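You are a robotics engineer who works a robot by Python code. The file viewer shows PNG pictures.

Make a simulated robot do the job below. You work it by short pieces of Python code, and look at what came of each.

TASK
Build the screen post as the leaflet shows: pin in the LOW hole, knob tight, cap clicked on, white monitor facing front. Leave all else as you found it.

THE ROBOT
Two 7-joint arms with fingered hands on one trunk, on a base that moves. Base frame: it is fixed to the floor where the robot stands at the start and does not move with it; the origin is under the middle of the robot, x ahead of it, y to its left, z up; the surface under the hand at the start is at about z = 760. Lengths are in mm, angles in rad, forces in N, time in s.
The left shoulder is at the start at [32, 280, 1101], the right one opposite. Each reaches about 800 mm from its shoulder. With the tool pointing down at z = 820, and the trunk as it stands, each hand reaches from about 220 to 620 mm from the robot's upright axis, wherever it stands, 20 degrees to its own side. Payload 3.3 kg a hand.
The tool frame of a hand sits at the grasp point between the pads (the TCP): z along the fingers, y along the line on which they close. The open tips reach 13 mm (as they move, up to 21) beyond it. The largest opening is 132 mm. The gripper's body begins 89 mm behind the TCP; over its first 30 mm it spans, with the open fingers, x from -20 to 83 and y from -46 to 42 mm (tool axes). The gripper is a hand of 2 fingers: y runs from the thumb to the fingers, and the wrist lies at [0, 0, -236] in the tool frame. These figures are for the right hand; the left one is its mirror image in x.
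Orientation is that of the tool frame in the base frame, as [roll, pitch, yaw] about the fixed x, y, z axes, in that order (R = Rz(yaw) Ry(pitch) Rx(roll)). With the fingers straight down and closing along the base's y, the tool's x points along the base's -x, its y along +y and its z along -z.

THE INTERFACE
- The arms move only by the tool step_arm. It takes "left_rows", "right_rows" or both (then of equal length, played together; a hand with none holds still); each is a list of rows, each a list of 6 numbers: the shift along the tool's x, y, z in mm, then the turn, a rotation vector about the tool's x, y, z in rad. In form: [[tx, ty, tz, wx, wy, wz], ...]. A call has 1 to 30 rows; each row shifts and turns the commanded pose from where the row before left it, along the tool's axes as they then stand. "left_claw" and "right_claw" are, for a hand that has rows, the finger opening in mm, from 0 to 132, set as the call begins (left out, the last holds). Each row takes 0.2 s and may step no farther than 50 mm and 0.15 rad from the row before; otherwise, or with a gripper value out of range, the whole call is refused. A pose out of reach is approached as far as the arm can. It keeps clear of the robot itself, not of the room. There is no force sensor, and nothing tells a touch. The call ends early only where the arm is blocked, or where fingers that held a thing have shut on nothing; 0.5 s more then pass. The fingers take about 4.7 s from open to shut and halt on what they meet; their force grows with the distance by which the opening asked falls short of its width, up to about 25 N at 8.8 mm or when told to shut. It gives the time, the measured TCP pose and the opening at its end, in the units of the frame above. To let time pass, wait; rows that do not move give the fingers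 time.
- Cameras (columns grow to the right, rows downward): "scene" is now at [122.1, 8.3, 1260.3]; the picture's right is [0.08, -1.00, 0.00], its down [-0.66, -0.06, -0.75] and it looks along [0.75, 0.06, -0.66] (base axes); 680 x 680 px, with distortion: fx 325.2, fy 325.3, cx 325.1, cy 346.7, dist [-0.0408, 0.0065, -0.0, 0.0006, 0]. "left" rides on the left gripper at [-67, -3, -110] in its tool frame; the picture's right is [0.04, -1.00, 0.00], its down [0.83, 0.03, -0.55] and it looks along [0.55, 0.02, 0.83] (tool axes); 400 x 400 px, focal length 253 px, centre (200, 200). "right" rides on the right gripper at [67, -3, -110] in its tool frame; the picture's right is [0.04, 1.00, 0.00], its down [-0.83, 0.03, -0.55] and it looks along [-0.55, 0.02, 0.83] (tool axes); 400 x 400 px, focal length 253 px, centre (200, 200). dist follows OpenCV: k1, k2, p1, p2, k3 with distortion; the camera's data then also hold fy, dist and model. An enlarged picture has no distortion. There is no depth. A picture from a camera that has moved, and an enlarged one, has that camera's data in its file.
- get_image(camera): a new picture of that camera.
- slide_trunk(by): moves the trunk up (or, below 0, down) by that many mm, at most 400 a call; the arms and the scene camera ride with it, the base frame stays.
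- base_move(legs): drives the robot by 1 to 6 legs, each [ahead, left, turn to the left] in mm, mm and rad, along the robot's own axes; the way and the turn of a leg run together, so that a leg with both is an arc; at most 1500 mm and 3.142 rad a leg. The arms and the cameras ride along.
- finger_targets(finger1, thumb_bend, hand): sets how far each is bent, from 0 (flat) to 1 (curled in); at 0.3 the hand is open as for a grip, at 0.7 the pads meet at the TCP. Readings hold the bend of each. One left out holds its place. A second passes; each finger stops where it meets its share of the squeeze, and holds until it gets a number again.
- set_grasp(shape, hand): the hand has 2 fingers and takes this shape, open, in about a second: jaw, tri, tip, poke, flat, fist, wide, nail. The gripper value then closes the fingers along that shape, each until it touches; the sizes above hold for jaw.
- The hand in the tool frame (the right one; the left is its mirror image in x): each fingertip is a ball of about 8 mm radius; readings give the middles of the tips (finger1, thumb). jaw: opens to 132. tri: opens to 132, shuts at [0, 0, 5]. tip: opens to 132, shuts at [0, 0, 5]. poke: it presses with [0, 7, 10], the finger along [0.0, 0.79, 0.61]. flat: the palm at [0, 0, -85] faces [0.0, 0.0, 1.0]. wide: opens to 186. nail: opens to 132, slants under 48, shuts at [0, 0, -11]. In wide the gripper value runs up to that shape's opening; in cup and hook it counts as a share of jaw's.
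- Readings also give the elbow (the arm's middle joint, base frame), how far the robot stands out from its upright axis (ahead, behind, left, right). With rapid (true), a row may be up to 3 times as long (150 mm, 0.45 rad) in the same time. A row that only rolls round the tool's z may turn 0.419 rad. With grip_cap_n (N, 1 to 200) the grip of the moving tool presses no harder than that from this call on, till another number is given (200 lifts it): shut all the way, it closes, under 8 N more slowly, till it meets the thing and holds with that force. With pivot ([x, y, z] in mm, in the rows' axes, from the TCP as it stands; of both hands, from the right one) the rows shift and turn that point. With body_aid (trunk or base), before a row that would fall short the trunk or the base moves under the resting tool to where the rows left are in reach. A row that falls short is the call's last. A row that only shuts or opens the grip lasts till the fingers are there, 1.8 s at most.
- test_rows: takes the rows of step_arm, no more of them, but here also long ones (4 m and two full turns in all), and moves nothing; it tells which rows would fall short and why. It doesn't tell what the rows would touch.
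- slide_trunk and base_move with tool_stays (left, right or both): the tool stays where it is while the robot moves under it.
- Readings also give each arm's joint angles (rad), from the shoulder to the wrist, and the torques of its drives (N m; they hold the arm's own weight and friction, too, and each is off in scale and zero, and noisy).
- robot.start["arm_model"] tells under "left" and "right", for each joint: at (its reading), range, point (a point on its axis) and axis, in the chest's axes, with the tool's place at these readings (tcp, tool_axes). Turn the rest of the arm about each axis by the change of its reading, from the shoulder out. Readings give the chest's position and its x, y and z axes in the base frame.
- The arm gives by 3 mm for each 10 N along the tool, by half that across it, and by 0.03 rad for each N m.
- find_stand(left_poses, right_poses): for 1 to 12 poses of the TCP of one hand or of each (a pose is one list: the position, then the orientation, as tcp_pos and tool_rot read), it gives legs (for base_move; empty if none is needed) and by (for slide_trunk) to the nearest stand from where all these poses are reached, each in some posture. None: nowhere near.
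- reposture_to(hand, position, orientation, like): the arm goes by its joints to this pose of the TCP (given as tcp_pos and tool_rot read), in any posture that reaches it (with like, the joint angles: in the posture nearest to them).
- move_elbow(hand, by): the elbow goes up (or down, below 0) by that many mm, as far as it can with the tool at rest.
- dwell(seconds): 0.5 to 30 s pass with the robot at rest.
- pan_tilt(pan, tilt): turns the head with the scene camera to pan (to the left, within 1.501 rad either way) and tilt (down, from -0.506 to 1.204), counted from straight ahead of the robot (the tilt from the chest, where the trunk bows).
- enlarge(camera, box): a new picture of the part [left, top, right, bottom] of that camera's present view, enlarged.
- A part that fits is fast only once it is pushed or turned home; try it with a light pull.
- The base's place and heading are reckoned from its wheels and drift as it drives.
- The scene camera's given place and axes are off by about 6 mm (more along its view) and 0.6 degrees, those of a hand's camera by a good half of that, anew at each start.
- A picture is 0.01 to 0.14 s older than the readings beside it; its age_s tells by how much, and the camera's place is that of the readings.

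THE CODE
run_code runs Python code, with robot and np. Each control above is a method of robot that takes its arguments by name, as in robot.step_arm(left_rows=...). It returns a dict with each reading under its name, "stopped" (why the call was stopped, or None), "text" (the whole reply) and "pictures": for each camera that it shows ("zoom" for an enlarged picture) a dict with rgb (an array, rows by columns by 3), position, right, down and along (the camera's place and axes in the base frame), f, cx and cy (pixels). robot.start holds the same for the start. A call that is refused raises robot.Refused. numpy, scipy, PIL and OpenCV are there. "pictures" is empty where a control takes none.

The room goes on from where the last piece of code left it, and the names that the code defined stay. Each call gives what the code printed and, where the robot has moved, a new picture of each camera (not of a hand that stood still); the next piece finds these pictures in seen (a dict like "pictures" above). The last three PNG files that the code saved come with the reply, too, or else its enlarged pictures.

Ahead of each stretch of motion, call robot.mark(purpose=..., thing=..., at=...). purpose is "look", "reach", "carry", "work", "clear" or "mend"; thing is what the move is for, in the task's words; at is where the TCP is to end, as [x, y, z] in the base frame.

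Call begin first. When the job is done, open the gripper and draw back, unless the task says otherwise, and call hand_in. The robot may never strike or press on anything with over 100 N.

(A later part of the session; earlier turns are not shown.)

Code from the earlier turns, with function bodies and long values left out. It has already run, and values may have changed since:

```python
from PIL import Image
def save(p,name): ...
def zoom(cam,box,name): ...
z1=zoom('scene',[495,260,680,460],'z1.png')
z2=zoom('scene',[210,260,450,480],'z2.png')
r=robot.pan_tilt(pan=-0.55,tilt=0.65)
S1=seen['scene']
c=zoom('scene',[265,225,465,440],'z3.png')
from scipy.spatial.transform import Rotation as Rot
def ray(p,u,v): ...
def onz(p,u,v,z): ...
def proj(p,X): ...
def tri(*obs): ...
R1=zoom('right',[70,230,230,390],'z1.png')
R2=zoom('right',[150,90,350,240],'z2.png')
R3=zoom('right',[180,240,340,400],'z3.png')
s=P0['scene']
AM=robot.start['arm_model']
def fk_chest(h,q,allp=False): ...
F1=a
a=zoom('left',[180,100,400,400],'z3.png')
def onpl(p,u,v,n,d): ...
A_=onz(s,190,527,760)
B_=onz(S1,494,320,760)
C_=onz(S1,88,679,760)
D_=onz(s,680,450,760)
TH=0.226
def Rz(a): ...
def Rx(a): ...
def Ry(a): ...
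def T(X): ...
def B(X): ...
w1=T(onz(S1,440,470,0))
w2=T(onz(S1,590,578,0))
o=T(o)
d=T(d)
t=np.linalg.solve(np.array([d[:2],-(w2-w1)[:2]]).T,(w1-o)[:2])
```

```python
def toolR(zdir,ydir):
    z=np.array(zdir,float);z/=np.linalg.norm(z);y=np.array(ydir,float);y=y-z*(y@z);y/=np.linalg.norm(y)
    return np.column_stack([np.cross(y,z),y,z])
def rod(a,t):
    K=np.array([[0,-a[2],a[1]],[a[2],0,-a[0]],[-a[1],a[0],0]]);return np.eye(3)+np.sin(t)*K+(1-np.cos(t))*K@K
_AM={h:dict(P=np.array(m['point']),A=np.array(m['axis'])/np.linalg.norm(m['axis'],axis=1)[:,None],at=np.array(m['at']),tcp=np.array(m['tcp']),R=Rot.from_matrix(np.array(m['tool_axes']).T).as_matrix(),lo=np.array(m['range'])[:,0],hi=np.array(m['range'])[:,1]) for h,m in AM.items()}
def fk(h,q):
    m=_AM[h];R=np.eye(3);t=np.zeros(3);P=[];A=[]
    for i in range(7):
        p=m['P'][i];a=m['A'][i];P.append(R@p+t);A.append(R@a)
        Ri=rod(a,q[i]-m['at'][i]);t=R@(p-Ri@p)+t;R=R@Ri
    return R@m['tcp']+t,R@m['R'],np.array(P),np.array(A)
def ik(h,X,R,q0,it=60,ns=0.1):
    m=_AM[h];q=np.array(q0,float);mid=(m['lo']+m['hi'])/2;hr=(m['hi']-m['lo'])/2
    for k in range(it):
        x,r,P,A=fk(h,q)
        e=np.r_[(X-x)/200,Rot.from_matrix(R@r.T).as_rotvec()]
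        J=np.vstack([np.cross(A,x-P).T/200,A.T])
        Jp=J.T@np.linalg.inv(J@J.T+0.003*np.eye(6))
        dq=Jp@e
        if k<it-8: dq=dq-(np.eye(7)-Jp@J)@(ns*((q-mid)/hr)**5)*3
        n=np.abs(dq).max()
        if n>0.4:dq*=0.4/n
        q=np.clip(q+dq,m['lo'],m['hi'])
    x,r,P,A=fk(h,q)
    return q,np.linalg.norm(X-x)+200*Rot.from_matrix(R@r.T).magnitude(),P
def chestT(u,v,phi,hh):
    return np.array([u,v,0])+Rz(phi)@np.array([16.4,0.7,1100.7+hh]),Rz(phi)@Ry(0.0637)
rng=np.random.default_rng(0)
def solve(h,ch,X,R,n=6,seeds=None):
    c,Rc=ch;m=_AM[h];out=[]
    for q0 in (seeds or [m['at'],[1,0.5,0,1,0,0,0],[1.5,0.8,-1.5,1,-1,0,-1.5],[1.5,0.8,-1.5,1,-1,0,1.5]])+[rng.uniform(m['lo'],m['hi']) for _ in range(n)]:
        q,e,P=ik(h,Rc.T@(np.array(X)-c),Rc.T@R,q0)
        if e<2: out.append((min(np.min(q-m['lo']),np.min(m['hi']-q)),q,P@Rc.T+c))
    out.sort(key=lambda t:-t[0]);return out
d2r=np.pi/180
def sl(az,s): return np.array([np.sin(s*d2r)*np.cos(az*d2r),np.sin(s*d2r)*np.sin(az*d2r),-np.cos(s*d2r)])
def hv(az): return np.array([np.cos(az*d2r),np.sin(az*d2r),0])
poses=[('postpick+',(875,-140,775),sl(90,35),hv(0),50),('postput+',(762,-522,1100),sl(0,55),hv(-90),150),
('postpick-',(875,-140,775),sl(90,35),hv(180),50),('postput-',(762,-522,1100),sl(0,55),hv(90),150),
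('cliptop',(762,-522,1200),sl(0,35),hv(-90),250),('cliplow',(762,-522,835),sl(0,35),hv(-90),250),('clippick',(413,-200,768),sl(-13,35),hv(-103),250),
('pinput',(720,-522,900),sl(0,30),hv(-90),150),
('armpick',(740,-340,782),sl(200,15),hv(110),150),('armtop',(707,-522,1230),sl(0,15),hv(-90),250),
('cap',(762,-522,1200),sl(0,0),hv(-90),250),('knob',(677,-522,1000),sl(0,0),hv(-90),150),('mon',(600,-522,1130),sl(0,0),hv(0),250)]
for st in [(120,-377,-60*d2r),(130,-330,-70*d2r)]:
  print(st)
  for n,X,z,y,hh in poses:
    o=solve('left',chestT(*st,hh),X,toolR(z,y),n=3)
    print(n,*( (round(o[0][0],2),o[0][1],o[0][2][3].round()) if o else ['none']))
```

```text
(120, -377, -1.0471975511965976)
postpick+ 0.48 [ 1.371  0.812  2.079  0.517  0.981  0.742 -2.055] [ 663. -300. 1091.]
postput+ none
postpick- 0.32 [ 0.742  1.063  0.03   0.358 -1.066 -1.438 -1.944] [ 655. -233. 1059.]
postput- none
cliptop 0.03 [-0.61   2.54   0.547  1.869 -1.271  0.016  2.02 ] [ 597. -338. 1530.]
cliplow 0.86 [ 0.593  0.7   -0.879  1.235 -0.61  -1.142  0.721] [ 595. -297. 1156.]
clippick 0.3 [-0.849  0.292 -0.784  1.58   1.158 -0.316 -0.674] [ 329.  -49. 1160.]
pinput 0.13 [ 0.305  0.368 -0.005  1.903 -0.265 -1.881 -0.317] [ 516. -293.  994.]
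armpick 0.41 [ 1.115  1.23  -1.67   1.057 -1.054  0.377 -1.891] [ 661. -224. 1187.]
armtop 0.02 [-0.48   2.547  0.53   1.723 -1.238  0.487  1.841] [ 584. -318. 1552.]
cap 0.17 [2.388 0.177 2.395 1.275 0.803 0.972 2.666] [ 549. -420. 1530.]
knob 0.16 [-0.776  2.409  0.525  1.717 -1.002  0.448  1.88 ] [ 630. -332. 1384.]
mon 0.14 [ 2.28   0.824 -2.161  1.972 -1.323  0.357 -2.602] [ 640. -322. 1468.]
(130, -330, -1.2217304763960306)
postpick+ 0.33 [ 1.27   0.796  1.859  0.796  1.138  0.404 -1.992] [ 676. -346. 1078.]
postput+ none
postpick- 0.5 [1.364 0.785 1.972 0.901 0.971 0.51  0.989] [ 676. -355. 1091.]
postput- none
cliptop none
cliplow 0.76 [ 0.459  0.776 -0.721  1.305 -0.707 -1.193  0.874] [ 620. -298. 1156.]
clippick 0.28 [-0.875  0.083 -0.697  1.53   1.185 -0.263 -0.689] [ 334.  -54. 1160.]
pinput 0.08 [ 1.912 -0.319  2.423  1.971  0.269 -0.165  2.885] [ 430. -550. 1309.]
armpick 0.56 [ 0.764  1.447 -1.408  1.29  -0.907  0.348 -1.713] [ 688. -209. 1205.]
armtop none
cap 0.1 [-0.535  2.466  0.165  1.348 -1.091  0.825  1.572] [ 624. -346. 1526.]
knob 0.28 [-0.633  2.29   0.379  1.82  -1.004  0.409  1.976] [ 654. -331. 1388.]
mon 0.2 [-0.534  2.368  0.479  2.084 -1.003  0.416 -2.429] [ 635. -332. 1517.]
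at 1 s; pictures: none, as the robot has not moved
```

```python
import time
def bfk(h,Q):
    m=_AM[h];N=len(Q);R=np.tile(np.eye(3),(N,1,1));t=np.zeros((N,3));P=[];A=[]
    for i in range(7):
        p=m['P'][i];a=m['A'][i];P.append(R@p+t);A.append(R@a)
        K=np.array([[0,-a[2],a[1]],[a[2],0,-a[0]],[-a[1],a[0],0]]);th=(Q[:,i]-m['at'][i])[:,None,None]
        Ri=np.eye(3)+np.sin(th)*K+(1-np.cos(th))*(K@K)
        t=np.einsum('nij,nj->ni',R,p-Ri@p)+t;R=R@Ri
    return R@m['tcp']+t,R@m['R'],np.stack(P,1),np.stack(A,1)
def bik(h,X,R,Q,it=40):
    m=_AM[h];Q=Q.copy();mid=(m['lo']+m['hi'])/2;hr=(m['hi']-m['lo'])/2
    for k in range(it+1):
        x,r,P,A=bfk(h,Q)
        e=np.c_[(X-x)/200,Rot.from_matrix(R@r.transpose(0,2,1)).as_rotvec()]
        if k==it:break
        JT=np.concatenate([np.cross(A,x[:,None]-P)/200,A],2);J=JT.transpose(0,2,1)
        g=-0.3*((Q-mid)/hr)**5*(k<it-8)
        y=np.linalg.solve(J@JT+0.003*np.eye(6),(e-np.einsum('nij,nj->ni',J,g))[...,None])
        dq=(JT@y)[...,0]+g
        dq*=np.minimum(1,0.4/(np.abs(dq).max(1)+1e-9))[:,None]
        Q=np.clip(Q+dq,m['lo'],m['hi'])
    return Q,200*np.linalg.norm(e,axis=1),P
def d_leaf(p):
    a=np.array([357,760.]);b=np.array([473,1047.]);q=p[...,[0,2]]
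    t=np.clip((q-a)@(b-a)/((b-a)@(b-a)),0,1);d=np.linalg.norm(q-a-t[...,None]*(b-a),axis=-1)
    dv=np.maximum(0,np.maximum(p[...,1]+325,-770-p[...,1]));return np.hypot(d,dv)
def clear(PT):
    s=np.linspace(0,1,6)[None,:,None];c=[]
    for i,j,r in ((1,3,65),(3,4,55),(4,5,55),(5,6,48)):
        p=PT[:,i][:,None]*(1-s)+PT[:,j][:,None]*s
        c.append((np.minimum(d_leaf(p),p[...,2]-820)-r).min(1))
    return np.min(c,0)
def search(h,stands,hs,X,z,yaz):
    L=[(i,hh,sg,sd) for i in range(len(stands)) for hh in hs for sg in (0,180) for sd in range(2)]
    C=[chestT(*stands[i],hh) for i,hh,_,_ in L];c=np.array([k[0] for k in C]);Rc=np.array([k[1] for k in C])
    RR={sg:toolR(z,hv(yaz+sg)) for sg in (0,180)}
    R=Rc.transpose(0,2,1)@np.array([RR[l[2]] for l in L]);Xc=np.einsum('nji,nj->ni',Rc,np.array(X)-c)
    Q0=np.array([[0.6,0.7,-0.7,1.2,-0.5,-0.8,(-1.5,1.5)[l[3]]] for l in L])
    Q,e,P=bik(h,Xc,R,Q0);PT=P@Rc.transpose(0,2,1)+c[:,None];m=_AM[h]
    mg=np.minimum((Q-m['lo']).min(1),(m['hi']-Q).min(1));sc=np.where(e<2,np.minimum(mg,clear(PT)/100),-1)
    sc=sc.reshape(len(stands),len(hs),4).max(2);return sc.max(1),np.array(hs)[sc.argmax(1)]
tasks=[('ppick',(875,-140,775),sl(90,50),0),('pput',(762,-522,1070),sl(0,40),90),('clipP',(413,-200,768),sl(-13,30),77),('clipT',(762,-522,1200),sl(0,30),90),('clipL',(762,-522,835),sl(0,30),90),('pin',(720,-522,900),sl(0,30),90),('armP',(740,-340,782),sl(200,15),110),('armT',(707,-522,1230),sl(0,15),90),('capP',(613,-358,770),sl(0,0),45),('cap',(762,-522,1200),sl(0,0),90),('headP',(425,-110,785),sl(0,0),0),('knobP',(467,-300,780),sl(0,0),0),('knob',(677,-522,1000),sl(0,0),90),('mon',(600,-522,1130),sl(0,0),0)]
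def umax(ph): return 318-20-min(135*abs(np.cos(ph))+122*abs(np.sin(ph))+8,184)
t0=time.time()
print(' '*22,' '.join('%9s'%t[0] for t in tasks))
for h,stands in (('left',[(umax(p*d2r),v,p*d2r) for p in (-15,-30,-45,-60) for v in (-350,-450,-550,-650)]),('right',[(umax(p*d2r),v,p*d2r) for p in (15,30,45,60) for v in (-100,-200,-300,-400)])):
    res=[search(h,stands,[0,100,200,290,370],*t[1:]) for t in tasks]
    for i,st in enumerate(stands):
        print('%5s %4d %5d %4d :'%(h,st[0],st[1],round(st[2]/d2r)),' '.join('%5.2f/%3d'%(r[0][i],r[1][i]) for r in res))
print(time.time()-t0)
```

```text
ppick      pput     clipP     clipT     clipL       pin      armP      armT      capP       cap     headP     knobP      knob       mon
 left  128  -350  -15 : -1.00/  0 -1.00/  0  0.57/290 -1.00/  0 -1.00/  0 -1.00/  0 -1.00/  0 -1.00/  0  0.37/  0 -1.00/  0  0.87/370 -0.29/290 -1.00/  0 -1.00/  0
 left  128  -450  -15 : -1.00/  0  0.31/290  0.57/370  0.21/370 -0.18/100  0.26/200 -1.00/  0  0.13/370  0.38/100 -1.00/  0  0.89/370 -0.29/200  0.06/100  0.07/370
 left  128  -550  -15 : -1.00/  0  0.65/370  0.57/370  0.34/370  0.43/200  0.55/290 -1.00/  0  0.24/370  0.35/200 -1.00/  0  0.87/370 -0.29/100  0.33/290 -1.00/  0
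 left  128  -650  -15 : -1.00/  0  0.76/370  0.57/370  0.29/370  0.69/200  0.77/290 -1.00/  0  0.24/370  0.39/200  0.28/370  0.91/200 -0.29/100  0.49/370  0.25/370
 left  114  -350  -30 : -1.00/  0  0.36/200  0.57/290  0.29/370 -0.01/100  0.29/200  0.24/  0  0.22/370  0.49/200 -1.00/  0  0.98/370 -0.29/290  0.15/100  0.18/370
 left  114  -450  -30 : -1.00/  0  0.67/370  0.57/370  0.26/370  0.48/200  0.60/290  0.26/100  0.20/370  0.56/290 -1.00/  0  0.98/370 -0.29/200  0.40/370  0.26/370
 left  114  -550  -30 : -1.00/  0  0.66/370  0.57/370  0.21/370  0.63/290  0.80/370 -0.03/100  0.20/370  0.61/290  0.16/370  0.98/290 -0.29/100  0.36/370  0.25/370
 left  114  -650  -30 : -1.00/  0  0.74/370  0.57/290  0.20/370  0.86/290  0.86/370 -0.04/100  0.14/370  0.69/290  0.18/370  0.95/290 -0.29/  0  0.36/370  0.19/370
 left  114  -350  -45 : -1.00/  0  0.60/370  0.57/370  0.19/370  0.62/200  0.66/290  0.33/100  0.16/370  0.61/290  0.30/370  0.98/370 -0.29/290  0.48/370  0.25/370
 left  114  -450  -45 : -1.00/  0  0.53/370  0.57/370  0.15/370  0.78/290  0.86/370  0.41/200  0.15/370  0.64/290  0.15/370  0.95/370 -0.29/200  0.31/370  0.24/370
 left  114  -550  -45 : -1.00/  0  0.60/370  0.55/370  0.09/370  0.97/290  0.86/370  0.39/200  0.06/370  0.78/290  0.11/370  0.82/370 -0.29/100  0.34/370  0.17/370
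 left  114  -650  -45 : -1.00/  0  0.56/370  0.42/290  0.03/370  1.10/290  0.86/370  0.25/100 -1.00/  0  0.83/290  0.01/370  0.60/290 -0.29/200  0.36/370  0.01/370
 left  116  -350  -60 :  0.20/  0  0.44/370  0.53/370  0.09/370  0.79/290  0.86/370  0.50/200  0.10/370  0.68/370  0.11/370  0.88/370 -0.29/200  0.30/370  0.28/370
 left  116  -450  -60 : -0.38/  0  0.47/370  0.57/370  0.00/370  0.87/290  0.86/370  0.56/200 -1.00/  0  0.83/370  0.03/370  0.72/370 -0.29/200  0.33/370  0.15/370
 left  116  -550  -60 : -0.39/  0  0.46/370  0.35/290 -1.00/  0  1.04/290  0.86/370  0.82/100 -1.00/  0  0.83/370 -1.00/  0  0.52/290 -0.29/370  0.38/370  0.08/200
 left  116  -650  -60 : -1.00/  0  0.40/370  0.31/290  0.20/370  1.06/370  0.86/370  0.87/100  0.20/290  0.83/290  0.47/370  0.22/200 -0.29/290  0.69/370  0.08/370
right  128  -100   15 : -1.00/  0  0.99/370  0.57/290  0.32/370  0.51/200  0.86/290 -1.00/  0  0.15/370  0.36/200  0.30/370  0.45/290 -0.29/370  0.52/370  0.09/370
right  128  -200   15 : -1.00/  0  0.90/370  0.36/290  0.36/370  0.60/290  0.86/290 -1.00/  0  0.17/370  0.29/200  0.24/370  0.13/200 -0.29/290  0.46/370  0.15/370
right  128  -300   15 : -1.00/  0  0.88/370  0.13/200  0.32/370  0.63/290  0.86/370 -1.00/  0  0.21/370  0.31/200  0.23/370 -1.00/  0 -0.29/200  0.43/370  0.21/370
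right  128  -400   15 : -1.00/  0  0.75/370 -1.00/  0  0.29/370  0.69/200  0.77/290 -1.00/  0  0.24/370 -0.30/100  0.29/370 -1.00/  0 -0.43/100  0.49/370  0.25/370
right  114  -100   30 : -1.00/  0  0.96/370  0.57/370  0.73/370  0.74/200  0.86/200 -0.02/100  0.54/370  0.65/290  0.17/370  0.59/370 -0.29/200  0.37/370  0.62/370
right  114  -200   30 : -1.00/  0  0.79/370  0.48/290  0.25/370  0.83/290  0.86/290 -0.01/100 -1.00/  0  0.57/290  0.12/370  0.39/290 -0.29/  0  0.45/370  0.07/100
right  114  -300   30 : -1.00/  0  0.76/370  0.30/200  0.18/370  0.84/290  0.86/290 -0.38/  0  0.03/370  0.50/290  0.14/370  0.13/  0 -0.29/100  0.39/370  0.09/370
right  114  -400   30 : -1.00/  0  0.73/370  0.04/100  0.20/370  0.86/290  0.86/370 -1.00/  0  0.14/370  0.26/200  0.18/370 -1.00/  0 -0.29/200  0.36/370  0.20/370
right  114  -100   45 : -1.00/  0  0.79/370  0.57/370  0.35/370  0.95/200  0.86/290  0.45/200  0.26/370  0.83/290  0.57/370  0.85/370 -0.33/200  0.91/370  0.38/370
right  114  -200   45 : -1.00/  0  0.66/370  0.46/370  0.41/370  1.02/290  0.86/370  0.43/200  0.36/370  0.68/290  0.52/370  0.52/370 -0.29/100  0.80/370  0.39/370
right  114  -300   45 : -1.00/  0  0.56/370  0.39/290  0.40/370  1.09/290  0.86/370  0.23/100  0.38/370  0.55/290 -1.00/  0  0.37/100 -0.29/  0  0.53/200  0.26/370
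right  114  -400   45 : -1.00/  0  0.57/370  0.19/200  0.02/370  1.09/290  0.86/370  0.18/100 -1.00/  0  0.56/290  0.01/370  0.13/  0 -0.29/100  0.36/370  0.02/370
right  116  -100   60 :  0.18/  0  0.32/370  0.57/370  0.32/370  0.61/200  0.69/370  0.56/100  0.29/370  0.83/290  0.51/370  0.98/370 -0.38/370  0.69/370  0.40/370
right  116  -200   60 : -0.30/  0  0.52/370  0.57/370  0.31/370  0.88/290  0.84/370  0.40/200  0.10/370  0.83/370  0.36/370  0.81/370 -0.29/370  0.82/370  0.40/370
right  116  -300   60 : -0.31/  0  0.50/370  0.29/370  0.21/370  0.96/290  0.86/370  0.46/200  0.16/370  0.83/370  0.40/370  0.45/370 -0.29/100  0.74/370  0.17/370
right  116  -400   60 : -0.43/  0  0.39/370  0.27/290  0.20/370  1.06/370  0.86/370  0.41/200  0.21/290  0.55/290  0.47/370  0.41/200 -0.29/  0  0.69/370  0.08/370
1.5193095207214355
at 1 s; pictures: none, as the robot has not moved
```

```python
nv=Rz(TH)[:,1];nu=Rz(TH)[:,0]
print('leaf BL',T(onz(z1,45,659,760)),T(onz(c,238,671,760)),'BR',T(onz(c,598,381,760)),'base back',T(onz(c,65,497,762)),T(onz(R1,107,34,762)))
print('top L',T(onpl(z1,72,53,nv,-353)),T(onpl(c,44,187,nv,-350)),'top R',T(onpl(c,495,17,nv,-766)))
def d_leaf(p):
    a=np.array([357,760.]);b=np.array([505,1030.]);q=p[...,[0,2]]
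    t=np.clip((q-a)@(b-a)/((b-a)@(b-a)),0,1);d=np.linalg.norm(q-a-t[...,None]*(b-a),axis=-1)
    dv=np.maximum(0,np.maximum(p[...,1]+350,-770-p[...,1]));return np.hypot(d,dv)
tasks[0]=('ppick45',(875,-120,775),sl(90,45),0)
tasks[1]=('pput',(762,-522,1070),sl(0,45),90)
tasks[11]=('knobP',(467,-300,780),sl(-90,15),0)
tasks=[('ppick35',(875,-120,775),sl(90,35),0),('pput55',(762,-522,1070),sl(0,55),90)]+tasks
print(' '*22,' '.join('%9s'%t[0] for t in tasks))
h='right';stands=[(umax(p*d2r),v,p*d2r) for p in (52,58,64,70) for v in (-100,-130,-160)]
res=[search(h,stands,[0,50,100,200,290,370],*t[1:]) for t in tasks]
for i,st in enumerate(stands):
    print('%5s %4d %5d %4d :'%(h,st[0],st[1],round(st[2]/d2r)),' '.join('%5.2f/%3d'%(r[0][i],r[1][i]) for r in res))
Image.fromarray(s['rgb'][490:680,150:460].astype(np.uint8)).resize((1240,760),Image.LANCZOS).save('z1.png')
```

```text
leaf BL [ 357.139 -357.916  760.   ] [ 358.564 -348.89   760.   ] BR [ 352.429 -767.406  760.   ] base back [ 548.515 -366.319  762.   ] [ 554.478 -354.458  762.   ]
top L [ 504.564 -353.    1026.133] [ 508.996 -350.    1024.176] top R [ 503.092 -766.    1022.466]
                         ppick35    pput55   ppick45      pput     clipP     clipT     clipL       pin      armP      armT      capP       cap     headP     knobP      knob       mon
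right  114  -100   52 :  0.41/  0  0.34/200  0.29/  0  0.47/370  0.57/370  0.39/370  0.77/200  0.67/370  0.44/200  0.22/370  0.55/200  0.51/370  0.93/370  0.49/370  0.89/370  0.45/370
right  114  -130   52 :  0.38/ 50  0.40/200  0.26/ 50  0.53/370  0.57/370  0.33/370  0.79/200  0.67/370  0.43/200  0.15/370  0.56/200  0.49/370  0.88/370  0.49/290  0.85/370  0.39/370
right  114  -160   52 :  0.33/ 50  0.38/200  0.15/ 50  0.59/370  0.57/370  0.28/370  0.80/200  0.67/200  0.43/200  0.14/370  0.56/200  0.48/370  0.79/370  0.49/370  0.83/370  0.35/370
right  114  -100   58 :  0.52/ 50  0.15/370  0.35/ 50  0.30/370  0.57/370  0.40/370  0.67/200  0.67/370  0.62/ 50  0.29/370  0.55/200  0.51/370  0.98/370  0.49/370  0.76/370  0.48/370
right  114  -130   58 :  0.52/ 50  0.17/200  0.35/ 50  0.33/370  0.57/370  0.42/370  0.77/290  0.67/370  0.58/ 50  0.24/370  0.56/200  0.45/370  0.94/370  0.49/370  0.83/370  0.52/370
right  114  -160   58 :  0.46/ 50  0.23/200  0.33/ 50  0.37/370  0.57/370  0.36/370  0.81/200  0.67/370  0.53/  0  0.17/370  0.56/200  0.40/370  0.88/370  0.49/370  0.85/370  0.45/370
right  121  -100   64 :  0.56/100  0.24/370  0.35/ 50  0.17/370  0.57/370  0.21/370  0.51/200  0.55/370  0.79/100  0.21/370  0.56/200  0.43/370  0.98/370  0.49/290  0.55/370  0.16/290
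right  121  -130   64 :  0.56/100  0.03/370  0.35/ 50  0.17/370  0.57/370  0.25/370  0.68/290  0.67/370  0.76/100  0.26/370  0.56/200  0.45/370  0.98/370  0.49/370  0.65/370  0.33/370
right  121  -160   64 :  0.56/100  0.04/200  0.35/ 50  0.18/370  0.57/370  0.32/370  0.75/290  0.67/370  0.66/ 50  0.26/370  0.56/200  0.42/370  0.95/370  0.49/370  0.73/370  0.44/370
right  129  -100   70 :  0.56/ 50  0.27/370  0.35/100  0.11/370  0.57/370  0.04/370  0.40/200  0.40/290  0.88/200  0.08/370  0.56/200  0.33/370  0.98/370  0.49/290  0.33/370  0.00/290
right  129  -130   70 :  0.56/100  0.24/370  0.35/100  0.07/370  0.57/370  0.08/370  0.52/290  0.53/370  0.89/200  0.09/370  0.56/200  0.31/370  0.98/370  0.49/290  0.46/370  0.05/290
right  129  -160   70 :  0.56/ 50  0.12/370  0.35/100  0.05/370  0.57/370  0.13/370  0.60/290  0.60/370  0.76/200  0.12/370  0.56/200  0.34/370  0.98/370  0.49/370  0.56/370  0.10/370
at 1 s; pictures: z1.png
```

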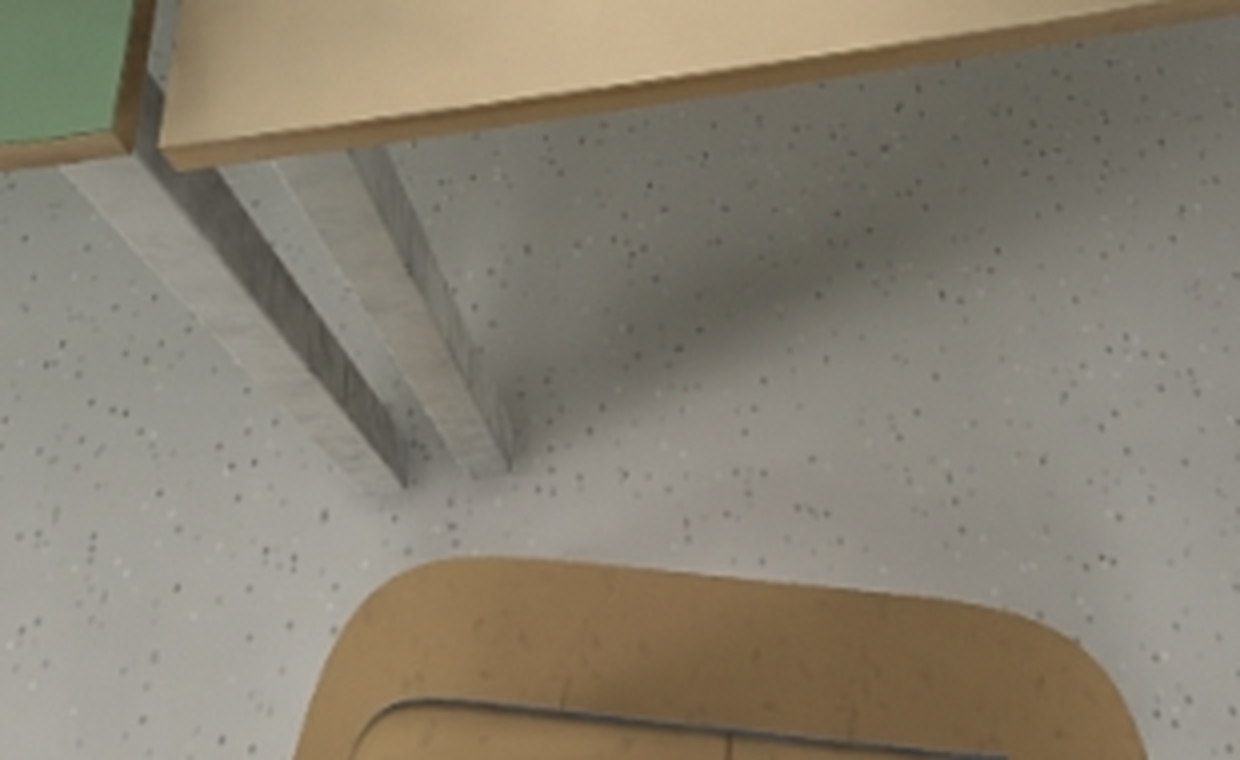

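```python
ST=dict(r) if 'right_tcp_pos' in r else dict(robot.start)
def upd(r):
    global ST
    ST=r
    if r.get('stopped'): print('STOPPED:',r['stopped'])
    return r
def pose(h='right'):
    return T(ST[h+'_tcp_pos']),Rz(-TH)@Rot.from_euler('xyz',ST[h+'_tool_rot']).as_matrix()
def show(h='right'):
    X,R=pose(h);b=ST['robot x, y, heading']
    print('t',ST['time'],h,'X',X.round(1),'z',R[:,2],'y',R[:,1],'w',ST[h+'_gripper_width'])
    print('  q',np.array(ST[h+'_joint angles']),'tq',np.array(ST[h+'_joint torques']),'elb',T(ST[h+'_elbow']).round(),'h',round(ST['chest position'][2]-1100.7),'base',T([b[0],b[1],0])[:2].round(1),round((b[2]-TH)/d2r,2))
def leg_to(u,v,phi):
    b=ST['robot x, y, heading'];d=(Rz(-b[2])@(B([u,v,0])-np.array([b[0],b[1],0])))[:2];w=phi+TH-b[2]
    if abs(w)>1e-4: d=(Rz(-w/2)[:2,:2]@d)*(w/2)/np.sin(w/2)
    return [float(d[0]),float(d[1]),float(w)]
def mark(p,thing,X): robot.mark(purpose=p,thing=thing,at=[float(x) for x in B(X)])
lg=leg_to(112,-130,55*d2r);print(lg)
mark('reach','post',(875,-120,775))
upd(robot.base_move(legs=[lg]));show()
upd(robot.pan_tilt(pan=-0.95,tilt=0.65));
```

```text
[62.14856305641542, -171.41635401941093, 1.1869310885968811]
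t 4.7 right X [416.8 149.9 950.8] z [-0.    -0.003 -1.   ] y [-0.825  0.565 -0.002] w 131.7
  q [ 2.192  0.059 -1.785  1.463 -1.463  0.572  1.372] tq [14.87  1.28  3.54 -1.25 -0.02  0.07 -0.12] elb [ 498.  -46. 1250.] h 0 base [ 113.4 -128.3] 55.58
at 6 s; pictures: scene, right, left
```

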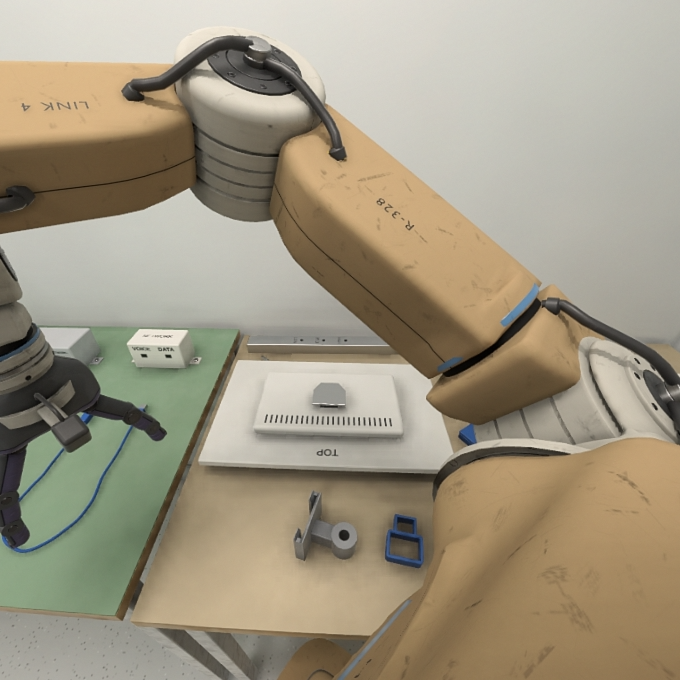

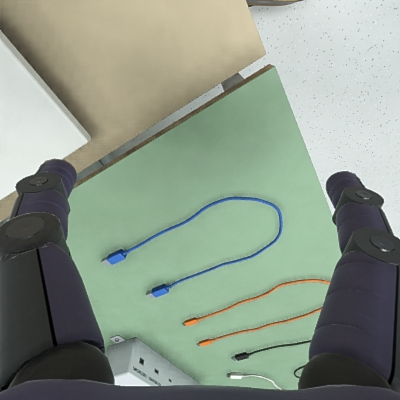

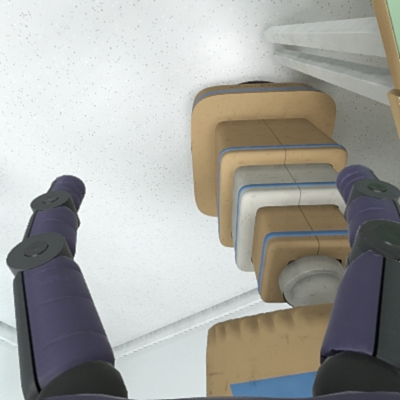

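```python
def TP(p):
    q=dict(p)
    for k in ('position','right','down','along'): q[k]=T(p[k])
    return q
def Z(cam,box,name=None,up=1):
    p=TP(robot.enlarge(camera=cam,box=[float(x) for x in box])['pictures']['zoom'])
    if name:
        im=Image.fromarray(np.asarray(p['rgb']).astype(np.uint8))
        if up!=1:
            im=im.resize((im.width*up,im.height*up),Image.BICUBIC);p['rgb']=np.array(im);p['f']*=up;p['cx']=(p['cx']+.5)*up-.5;p['cy']=(p['cy']+.5)*up-.5
        im.save(name)
    return p
S2=TP(seen['scene'])
A1=Z('scene',[232,305,322,395],'z1.png')
A2=Z('scene',[310,305,400,395],'z2.png')
A3=Z('scene',[190,320,450,580],'z3.png')
```

```text
at 6 s; pictures: z1.png, z2.png, z3.png
```

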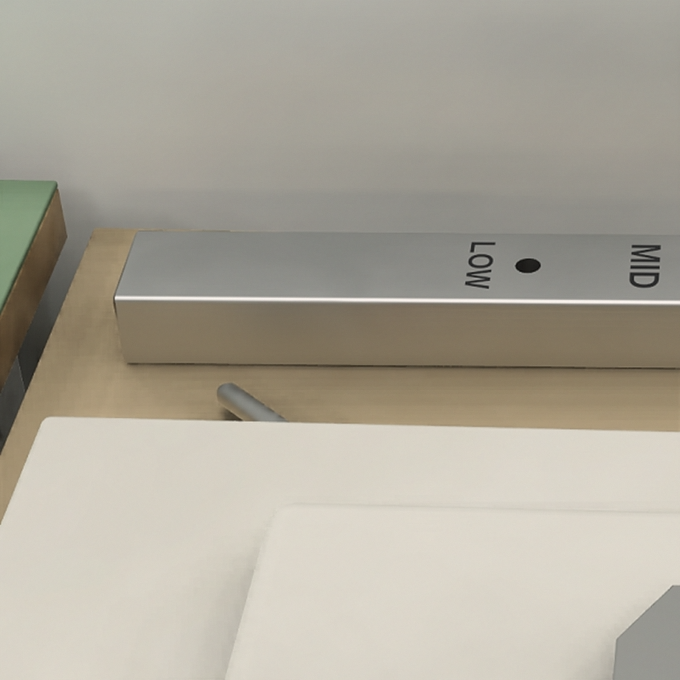

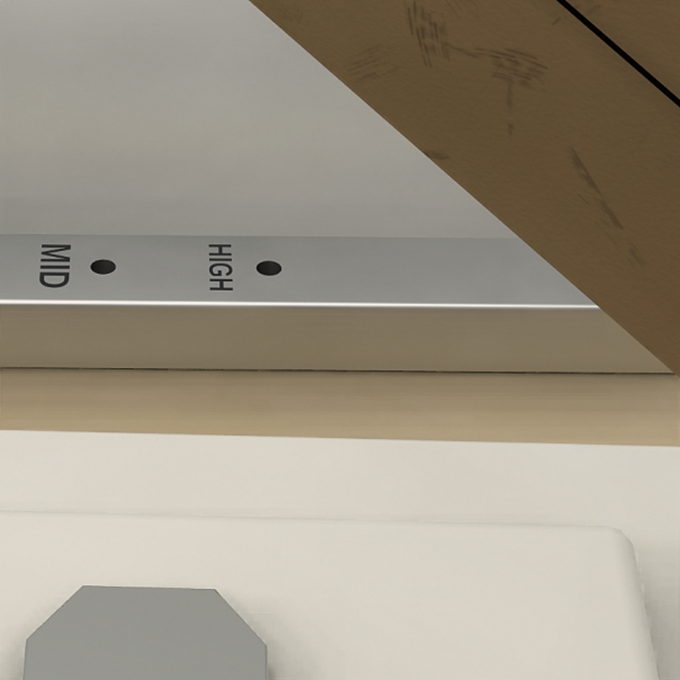

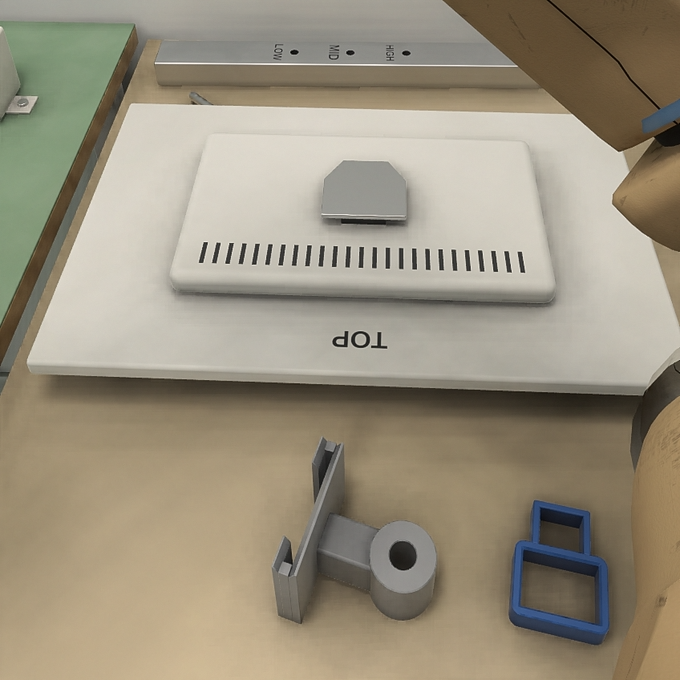

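```python
z2T=TP(z2)
for n,p,uv,z in [('bot front L',A1,(126,363),760),('bot front R',A2,(670,373),760),('top front L',A1,(115,299),790),('top back L',A1,(137,231),790),('top front R',A2,(595,307),790),('top back R',A2,(515,238),790),('low',A1,(528,266),790),('mid',A2,(103,267),790),('high',A2,(269,268),790),('tab corner',A1,(92,229),760),('pin tip',A1,(226,391),764),('pin2',A1,(268,420),766)]:
    print(n,onz(p,*uv,z))
print('low',tri((A1,528,266),(z2T,208,124)),'monBL',tri((A1,45,417),(z2T,55,185)))
print('tab FL',onz(S2,131,622,760),onz(S2,370,635,760))
print('head hole',tri((A3,402,555),(z2T,415,513)),'clip',tri((A3,535,501),(z2T,516,464)))
def interp(way,h='right',start=None,mm=35,rad=0.12):
    X,R=start or pose(h);out=[]
    for w in way:
        X2=np.array(w[0],float);R2=R if w[1] is None else w[1];m=w[2] if len(w)>2 else mm
        rv=Rot.from_matrix(R.T@R2).as_rotvec()
        n=max(1,int(np.ceil(max(np.linalg.norm(X2-X)/m,np.linalg.norm(rv)/rad))))
        for i in range(1,n+1): out.append((X+(X2-X)*i/n,R@Rot.from_rotvec(rv*i/n).as_matrix()))
        X,R=X2,R2
    return out
def torows(ps,h='right',start=None):
    X,R=start or pose(h);rows=[]
    for X2,R2 in ps:
        rows.append([float(x) for x in np.r_[R.T@(X2-X),Rot.from_matrix(R.T@R2).as_rotvec()]]);X,R=X2,R2
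    return rows
def test(way,h='right',**k):
    rows=torows(interp(way,h,mm=400,rad=0.6),h)
    r=robot.test_rows(**{h+'_rows':rows});print(len(rows),r['text']);return r
def chest_now(dh=0):
    return T(ST['chest position'])+[0,0,dh],Rz(-TH)@Rot.from_matrix(np.array(ST['chest axes']).T).as_matrix()
def sim(way,h='right',dh=0,q=None,start=None,ch=None,every=3):
    c,Rc=ch or chest_now(dh);q=np.array(ST[h+'_joint angles']) if q is None else q
    ps=interp(way,h,start)
    for i,(X,R) in enumerate(ps):
        q,e,P=ik(h,Rc.T@(X-c),Rc.T@R,q,it=14);PT=P@Rc.T+c
        if i%every==0 or i==len(ps)-1 or e>2: print(i,X.round(),q.round(2),'e%.1f'%e,'elb',PT[3].round(),'clr %d'%clear(PT[None])[0])
    return q
for yaz in (181.5,1.5):
    Rg=toolR(sl(91.5,40),hv(yaz))
    way=[(np.array([860,-120,775])-Rg[:,2]*110,Rg),((875,-120,775),Rg)]
    test(way);sim(way)
```

```text
bot front L [858.769 104.924 760.   ]
bot front R [ 862.482 -271.213  760.   ]
top front L [854.352 103.378 790.   ]
top back L [892.331 103.984 790.   ]
top front R [ 858.383 -242.209  790.   ]
top back R [ 896.109 -220.629  790.   ]
low [875.664 -28.823 790.   ]
mid [876.322 -83.096 790.   ]
high [ 877.099 -137.725  790.   ]
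tab corner [935.092 132.97  760.   ]
pin tip [839.989  67.83  764.   ]
pin2 [823.262  51.228 766.   ]
low (array([965.825, -15.987, 728.378]), [5.1, 5.1]) monBL (array([844.975, 132.459, 751.125]), [3.5, 3.5])
tab FL [321.812 143.35  760.   ] [ 318.246 -151.581  760.   ]
head hole (array([ 424.862, -119.555,  785.004]), [2.5, 2.5]) clip (array([ 466.18 , -199.815,  762.885]), [3.6, 3.6])
3 every row is in reach
right fingertips at the last pose, as now bent (base frame): [[807.0, 64.0, 772.0], [950.0, 101.0, 772.0]]
0 [443. 130. 945.] [ 2.31  0.17 -1.97  1.67 -1.22  0.6   1.44] e0.0 elb [ 518.  -80. 1274.] clr 116
3 [522.  70. 929.] [ 2.31  0.58 -1.98  2.02 -1.22  0.36  1.29] e0.0 elb [ 596. -166. 1254.] clr 111
6 [600.  10. 913.] [ 2.28  1.02 -1.94  2.16 -1.32  0.19  0.89] e0.0 elb [ 641. -272. 1197.] clr 77
9 [679. -51. 897.] [ 2.1   1.43 -1.75  2.05 -1.38  0.13  0.3 ] e0.0 elb [ 635. -366. 1128.] clr 28
12 [ 757. -111.  881.] [ 1.72  1.62 -1.45  1.71 -1.29  0.25 -0.32] e0.0 elb [ 613. -414. 1105.] clr 8
15 [ 836. -171.  865.] [ 1.51  1.51 -1.33  0.97 -1.37  0.52 -1.05] e0.0 elb [ 629. -385. 1102.] clr 10
18 [ 868. -155.  817.] [ 1.65  1.29 -1.92  0.63 -1.05  0.92 -1.07] e0.0 elb [ 649. -326. 1093.] clr 23
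20 [ 875. -120.  775.] [ 1.43  1.18 -1.83  0.56 -0.83  0.95 -0.92] e0.0 elb [ 653. -297. 1066.] clr 25
6 every row is in reach
right fingertips at the last pose, as now bent (base frame): [[951.0, 101.0, 772.0], [807.0, 64.0, 772.0]]
0 [437. 134. 947.] [ 2.29  0.16 -1.98  1.6  -1.22  0.66  1.54] e0.0 elb [ 515.  -74. 1270.] clr 116
3 [498.  88. 934.] [ 2.26  0.51 -1.97  1.8  -1.2   0.57  1.75] e0.0 elb [ 590. -143. 1248.] clr 114
6 [559.  41. 922.] [ 2.21  0.85 -1.95  1.86 -1.26  0.52  1.84] e0.0 elb [ 634. -222. 1209.] clr 93
9 [619.  -5. 909.] [ 2.17  1.13 -1.92  1.81 -1.32  0.49  1.85] e0.0 elb [ 647. -294. 1168.] clr 62
12 [680. -51. 897.] [ 2.09  1.34 -1.85  1.66 -1.39  0.48  1.83] e0.0 elb [ 642. -345. 1135.] clr 37
15 [741. -98. 884.] [ 1.96  1.46 -1.74  1.4  -1.42  0.5   1.82] e0.0 elb [ 634. -372. 1116.] clr 20
18 [ 801. -144.  872.] [ 1.87  1.46 -1.71  1.04 -1.42  0.58  1.8 ] e0.0 elb [ 634. -372. 1111.] clr 17
21 [ 862. -191.  859.] [ 1.94  1.3  -2.19  0.54 -1.27  1.    1.88] e0.0 elb [ 648. -331. 1115.] clr 32
24 [ 872. -138.  796.] [ 1.5   1.22 -1.81  0.54 -1.01  0.93  2.08] e0.0 elb [ 653. -305. 1077.] clr 26
25 [ 875. -120.  775.] [ 1.41  1.14 -1.8   0.47 -0.9   0.97  2.15] e0.0 elb [ 653. -286. 1062.] clr 29
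at 6 s; pictures: scene
```

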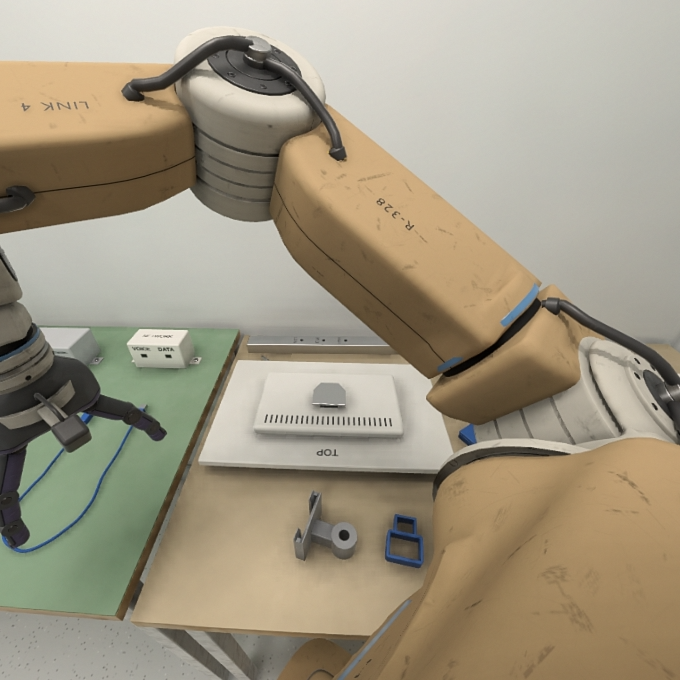

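```python
def crop(p,box,k,name):
    x0,y0,x1,y1=box;im=Image.fromarray(np.asarray(p['rgb'])[y0:y1,x0:x1].astype(np.uint8)).resize(((x1-x0)*k,(y1-y0)*k),Image.BICUBIC);im.save(name)
    q=dict(p);q['rgb']=np.array(im);q['f']=p['f']*k
    if 'fy' in p:q['fy']=p['fy']*k
    q['cx']=(p['cx']-x0+.5)*k-.5;q['cy']=(p['cy']-y0+.5)*k-.5;return q
S1T=TP(S1)
c1=crop(S1T,(400,400,620,600),4,'z1.png')
c2=crop(S1T,(300,0,400,260),3,'z2.png')
c3=Z('scene',[170,330,270,430],'z3.png')
```

```text
at 6 s; pictures: z1.png, z2.png, z3.png
```

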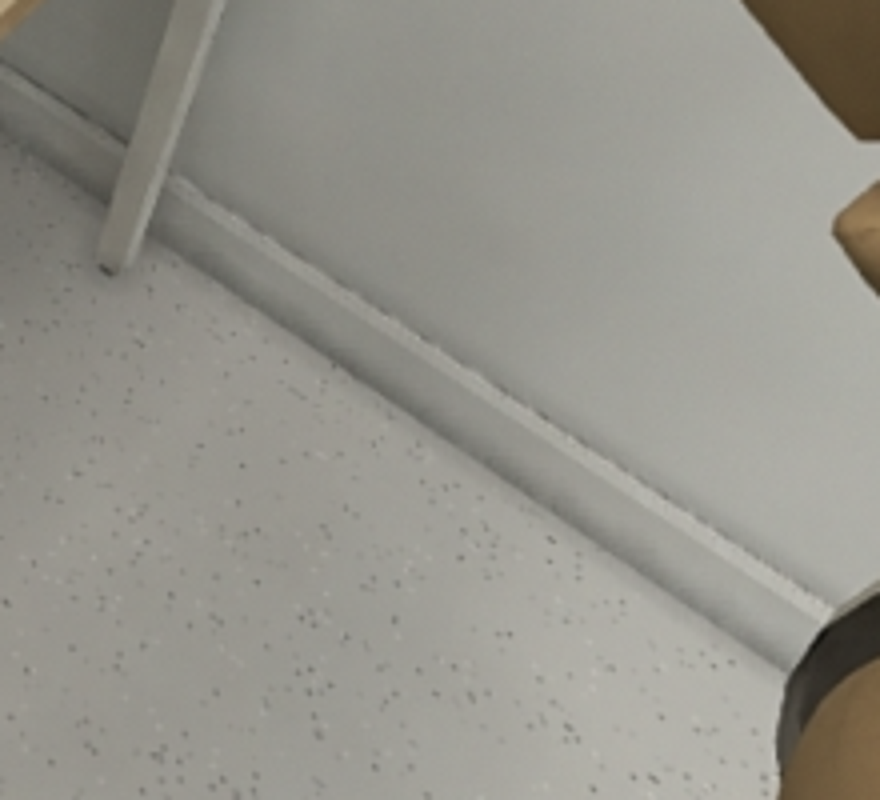

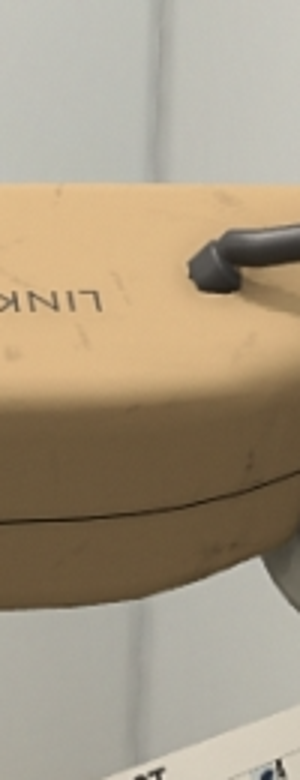

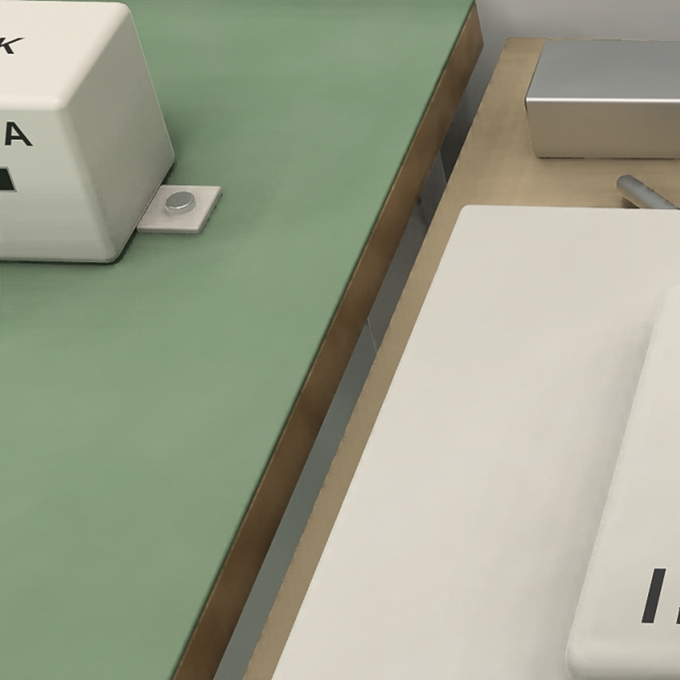

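```python
w1=onz(c1,160,243,0);w2=onz(c1,780,670,0);print(w1,w2)
for uv in ((158,100),(138,700)):
    print(onpl(c2,*uv,[0,1,0],w1[1]-18))
print('green corner',onz(A1,57,182,760),onz(A1,57,182,785),'green front',onz(S2,113,615,760),onz(S2,113,615,785))
```

```text
[  331.26  -1015.529     0.   ] [ -277.189 -1019.914     0.   ]
[  966.053 -1033.529  1438.095]
[  961.236 -1033.529   846.1  ]
green corner [964.439 152.286 760.   ] [928.011 139.966 785.   ] green front [327.726 169.511 760.   ] [322.694 156.342 785.   ]
at 6 s; pictures: none, as the robot has not moved
```

```python
from scipy.spatial.transform import Slerp
def bez(pts,R2,n,h='right',start=None,r0=0,r1=1):
    X,R=start or pose(h);P=np.array([X]+[np.array(p,float) for p in pts]);rv=Rot.from_matrix(R.T@R2).as_rotvec();out=[]
    for i in range(1,n+1):
        t=i/n;t=0.5*t+0.5*(3*t*t-2*t**3);Q=P.copy()
        while len(Q)>1:Q=Q[:-1]*(1-t)+Q[1:]*t
        out.append((Q[0],R@Rot.from_rotvec(rv*np.clip((t-r0)/(r1-r0),0,1)).as_matrix(),49))
    return out
Rg=toolR(sl(90.6,32),hv(180.6));G=np.array([877,-140,776.])
pre=G-Rg[:,2]*95+[-20,0,0]
way=bez([(760,130,960),(850,-120,920)],Rg,20) 
way=bez([(720,150,960),(850,-60,940),pre],Rg,22)
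for dh in (0,40):
    sim(way+[(G,Rg)],dh=dh)
```

```text
0 [440. 149. 951.] [ 2.31  0.08 -2.02  1.5  -1.23  0.69  1.38] e0.0 elb [ 495.  -63. 1274.] clr 116
3 [530. 139. 953.] [ 2.31  0.26 -2.12  1.49 -1.23  0.62  1.1 ] e0.0 elb [ 540.  -96. 1269.] clr 116
6 [631. 107. 951.] [ 2.28  0.52 -2.14  1.44 -1.28  0.51  0.72] e0.0 elb [ 591. -147. 1249.] clr 113
9 [722.  51. 943.] [ 2.25  0.8  -2.11  1.37 -1.33  0.41  0.29] e0.0 elb [ 629. -213. 1218.] clr 98
12 [791. -20. 927.] [ 2.22  1.06 -2.04  1.25 -1.37  0.36 -0.16] e0.0 elb [ 645. -276. 1181.] clr 70
15 [833. -92. 904.] [ 2.15  1.24 -1.97  1.07 -1.39  0.38 -0.59] e0.0 elb [ 646. -320. 1150.] clr 50
18 [ 852. -152.  878.] [ 2.06  1.32 -1.95  0.85 -1.41  0.49 -0.97] e0.0 elb [ 644. -339. 1132.] clr 37
21 [ 858. -190.  857.] [ 2.    1.33 -2.04  0.66 -1.38  0.68 -1.22] e0.0 elb [ 645. -338. 1122.] clr 33
24 [ 877. -140.  776.] [ 1.55  1.15 -1.95  0.54 -0.97  0.86 -0.97] e0.0 elb [ 655. -287. 1079.] clr 34
0 [440. 149. 951.] [ 2.2   0.1  -2.    1.55 -1.21  0.57  1.42] e0.0 elb [ 509.  -52. 1289.] clr 135
3 [530. 139. 953.] [ 2.2   0.3  -2.08  1.54 -1.21  0.5   1.14] e0.0 elb [ 555.  -89. 1284.] clr 135
6 [631. 107. 951.] [ 2.18  0.56 -2.09  1.49 -1.25  0.39  0.75] e0.0 elb [ 605. -146. 1263.] clr 134
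9 [722.  51. 943.] [ 2.14  0.85 -2.04  1.42 -1.29  0.31  0.31] e0.0 elb [ 639. -216. 1232.] clr 118
12 [791. -20. 927.] [ 2.07  1.11 -1.95  1.29 -1.3   0.28 -0.15] e0.0 elb [ 651. -281. 1196.] clr 93
15 [833. -92. 904.] [ 1.96  1.28 -1.85  1.12 -1.3   0.34 -0.58] e0.0 elb [ 648. -326. 1169.] clr 75
18 [ 852. -152.  878.] [ 1.84  1.36 -1.81  0.9  -1.29  0.49 -0.93] e0.0 elb [ 644. -345. 1152.] clr 61
21 [ 858. -190.  857.] [ 1.74  1.36 -1.87  0.72 -1.25  0.68 -1.16] e0.0 elb [ 644. -344. 1142.] clr 56
24 [ 877. -140.  776.] [ 1.38  1.11 -1.91  0.48 -0.8   0.92 -0.89] e0.0 elb [ 653. -279. 1093.] clr 53
at 6 s; pictures: none, as the robot has not moved
```

```python
CMD={}
def go(way,h='right',claw=None,cap=None,mm=35,rad=0.12,hold=0,quiet=False,**kw):
    st=CMD.get(h) or pose(h);ps=interp(way,h,st,mm,rad);rows=torows(ps,h,st)+[[0.]*6]*hold
    for i in range(0,len(rows),30):
        k={h+'_rows':rows[i:i+30]};k.update(kw)
        if claw is not None and i==0:k[h+'_claw']=claw
        if cap is not None:k['grip_cap_n']=cap
        r=upd(robot.step_arm(**k))
        if r['stopped']:
            CMD[h]=None;print(r['text'][:600]);show(h);return r
    CMD[h]=ps[-1];X,R=pose(h)
    if not quiet: show(h)
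    print('  err',(X-ps[-1][0]).round(1),(Rot.from_matrix(R@ps[-1][1].T).as_rotvec()/d2r).round(2))
    return r
def trunk(by,**k):
    r=upd(robot.slide_trunk(by=float(by),**k));CMD.clear();return r
mark('reach','post',G)
trunk(40)
way=bez([(720,150,980),(850,-60,950),pre],Rg,22)
r=go(way[:13],claw=62)
print(r['text'][:300],list(r['pictures']))
```

```text
t 10.9 right X [791.1 -20.4 942.8] z [ 0.04   0.339 -0.94 ] y [-0.975  0.219  0.038] w 61.8
  q [ 2.265  1.065 -2.246  1.342 -1.194  0.393 -0.072] tq [13.24 -6.89  4.03 -0.32  0.3   0.05 -0.14] elb [ 643. -288. 1226.] h 40 base [ 113.3 -128.3] 55.52
  err [ 0.4 -0.4  3.7] [ 0.23 -0.21  0.25]
time: 10.9
left_tcp_pos: [82.6, 305.3, 1008.8]
left_tool_rot: [-3.14, -0.002, -1.946]
left_gripper_width: 131.7
left_shape: jaw
left_bend: [0.3, 0.3]
left_fingertips: [[-0.4, 73.9, 4.7], [-0.6, -74.6, 4.9]]
left_joint angles: [2.293, 0.466, -1.796, 1.911, -1.459, 0.597, -1.731]
left_joint torques: [ []
at 11 s; pictures: scene, right, left
```

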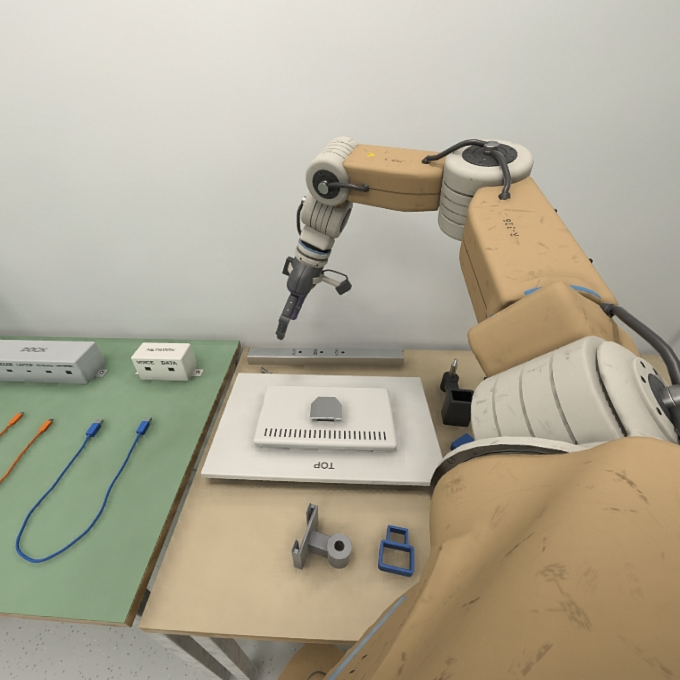

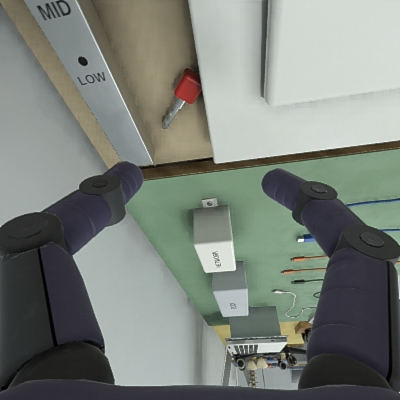

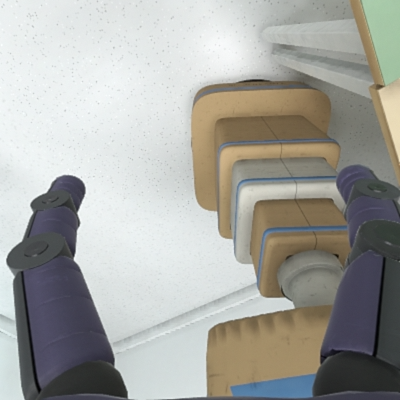

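```python
H1=TP(seen['right']);S3=TP(seen['scene'])
def intool(p,h='right'):
    X,R=pose(h);q=dict(p);q['position']=R.T@(p['position']-X)
    for k in ('right','down','along'):q[k]=R.T@p[k]
    return q
Ht=intool(H1);print(Ht['position'],Ht['right'],Ht['down'],Ht['along'],ST['right_fingertips'])
for n,uv,x in [('pip',(25,230),12),('dip',(98,184),10),('tip',(125,178),0),('pip',(372,238),12),('dip',(319,189),10),('tip',(279,185),0)]:
    print(n,onpl(Ht,*uv,[1,0,0],x))
B1=Z('right',[140,55,220,135],'z1.png',2)
B2=Z('right',[10,0,190,180],'z2.png',2)
B3=Z('scene',[420,350,510,440],'z3.png')
print('low',onz(H1,82,61,790),tri((H1,82,61),(A1,528,266)))
```

```text
[  66.281   -4.194 -108.982] [ 0.04   0.999 -0.001] [-0.833  0.033 -0.553] [-0.552  0.023  0.833] [[0.1, 38.9, 5.5], [0.1, -40.1, 5.8]]
pip [ 12.    -57.359 -47.565]
dip [ 10.    -45.914 -14.217]
tip [  0.    -41.447   9.834]
pip [ 12.     54.91  -46.425]
dip [ 10.     51.504 -12.003]
tip [ 0.    40.867  8.022]
low [891.693 -32.858 790.   ] (array([900.786, -26.115, 771.601]), [0.1, 0.1])
at 11 s; pictures: z1.png, z2.png, z3.png
```

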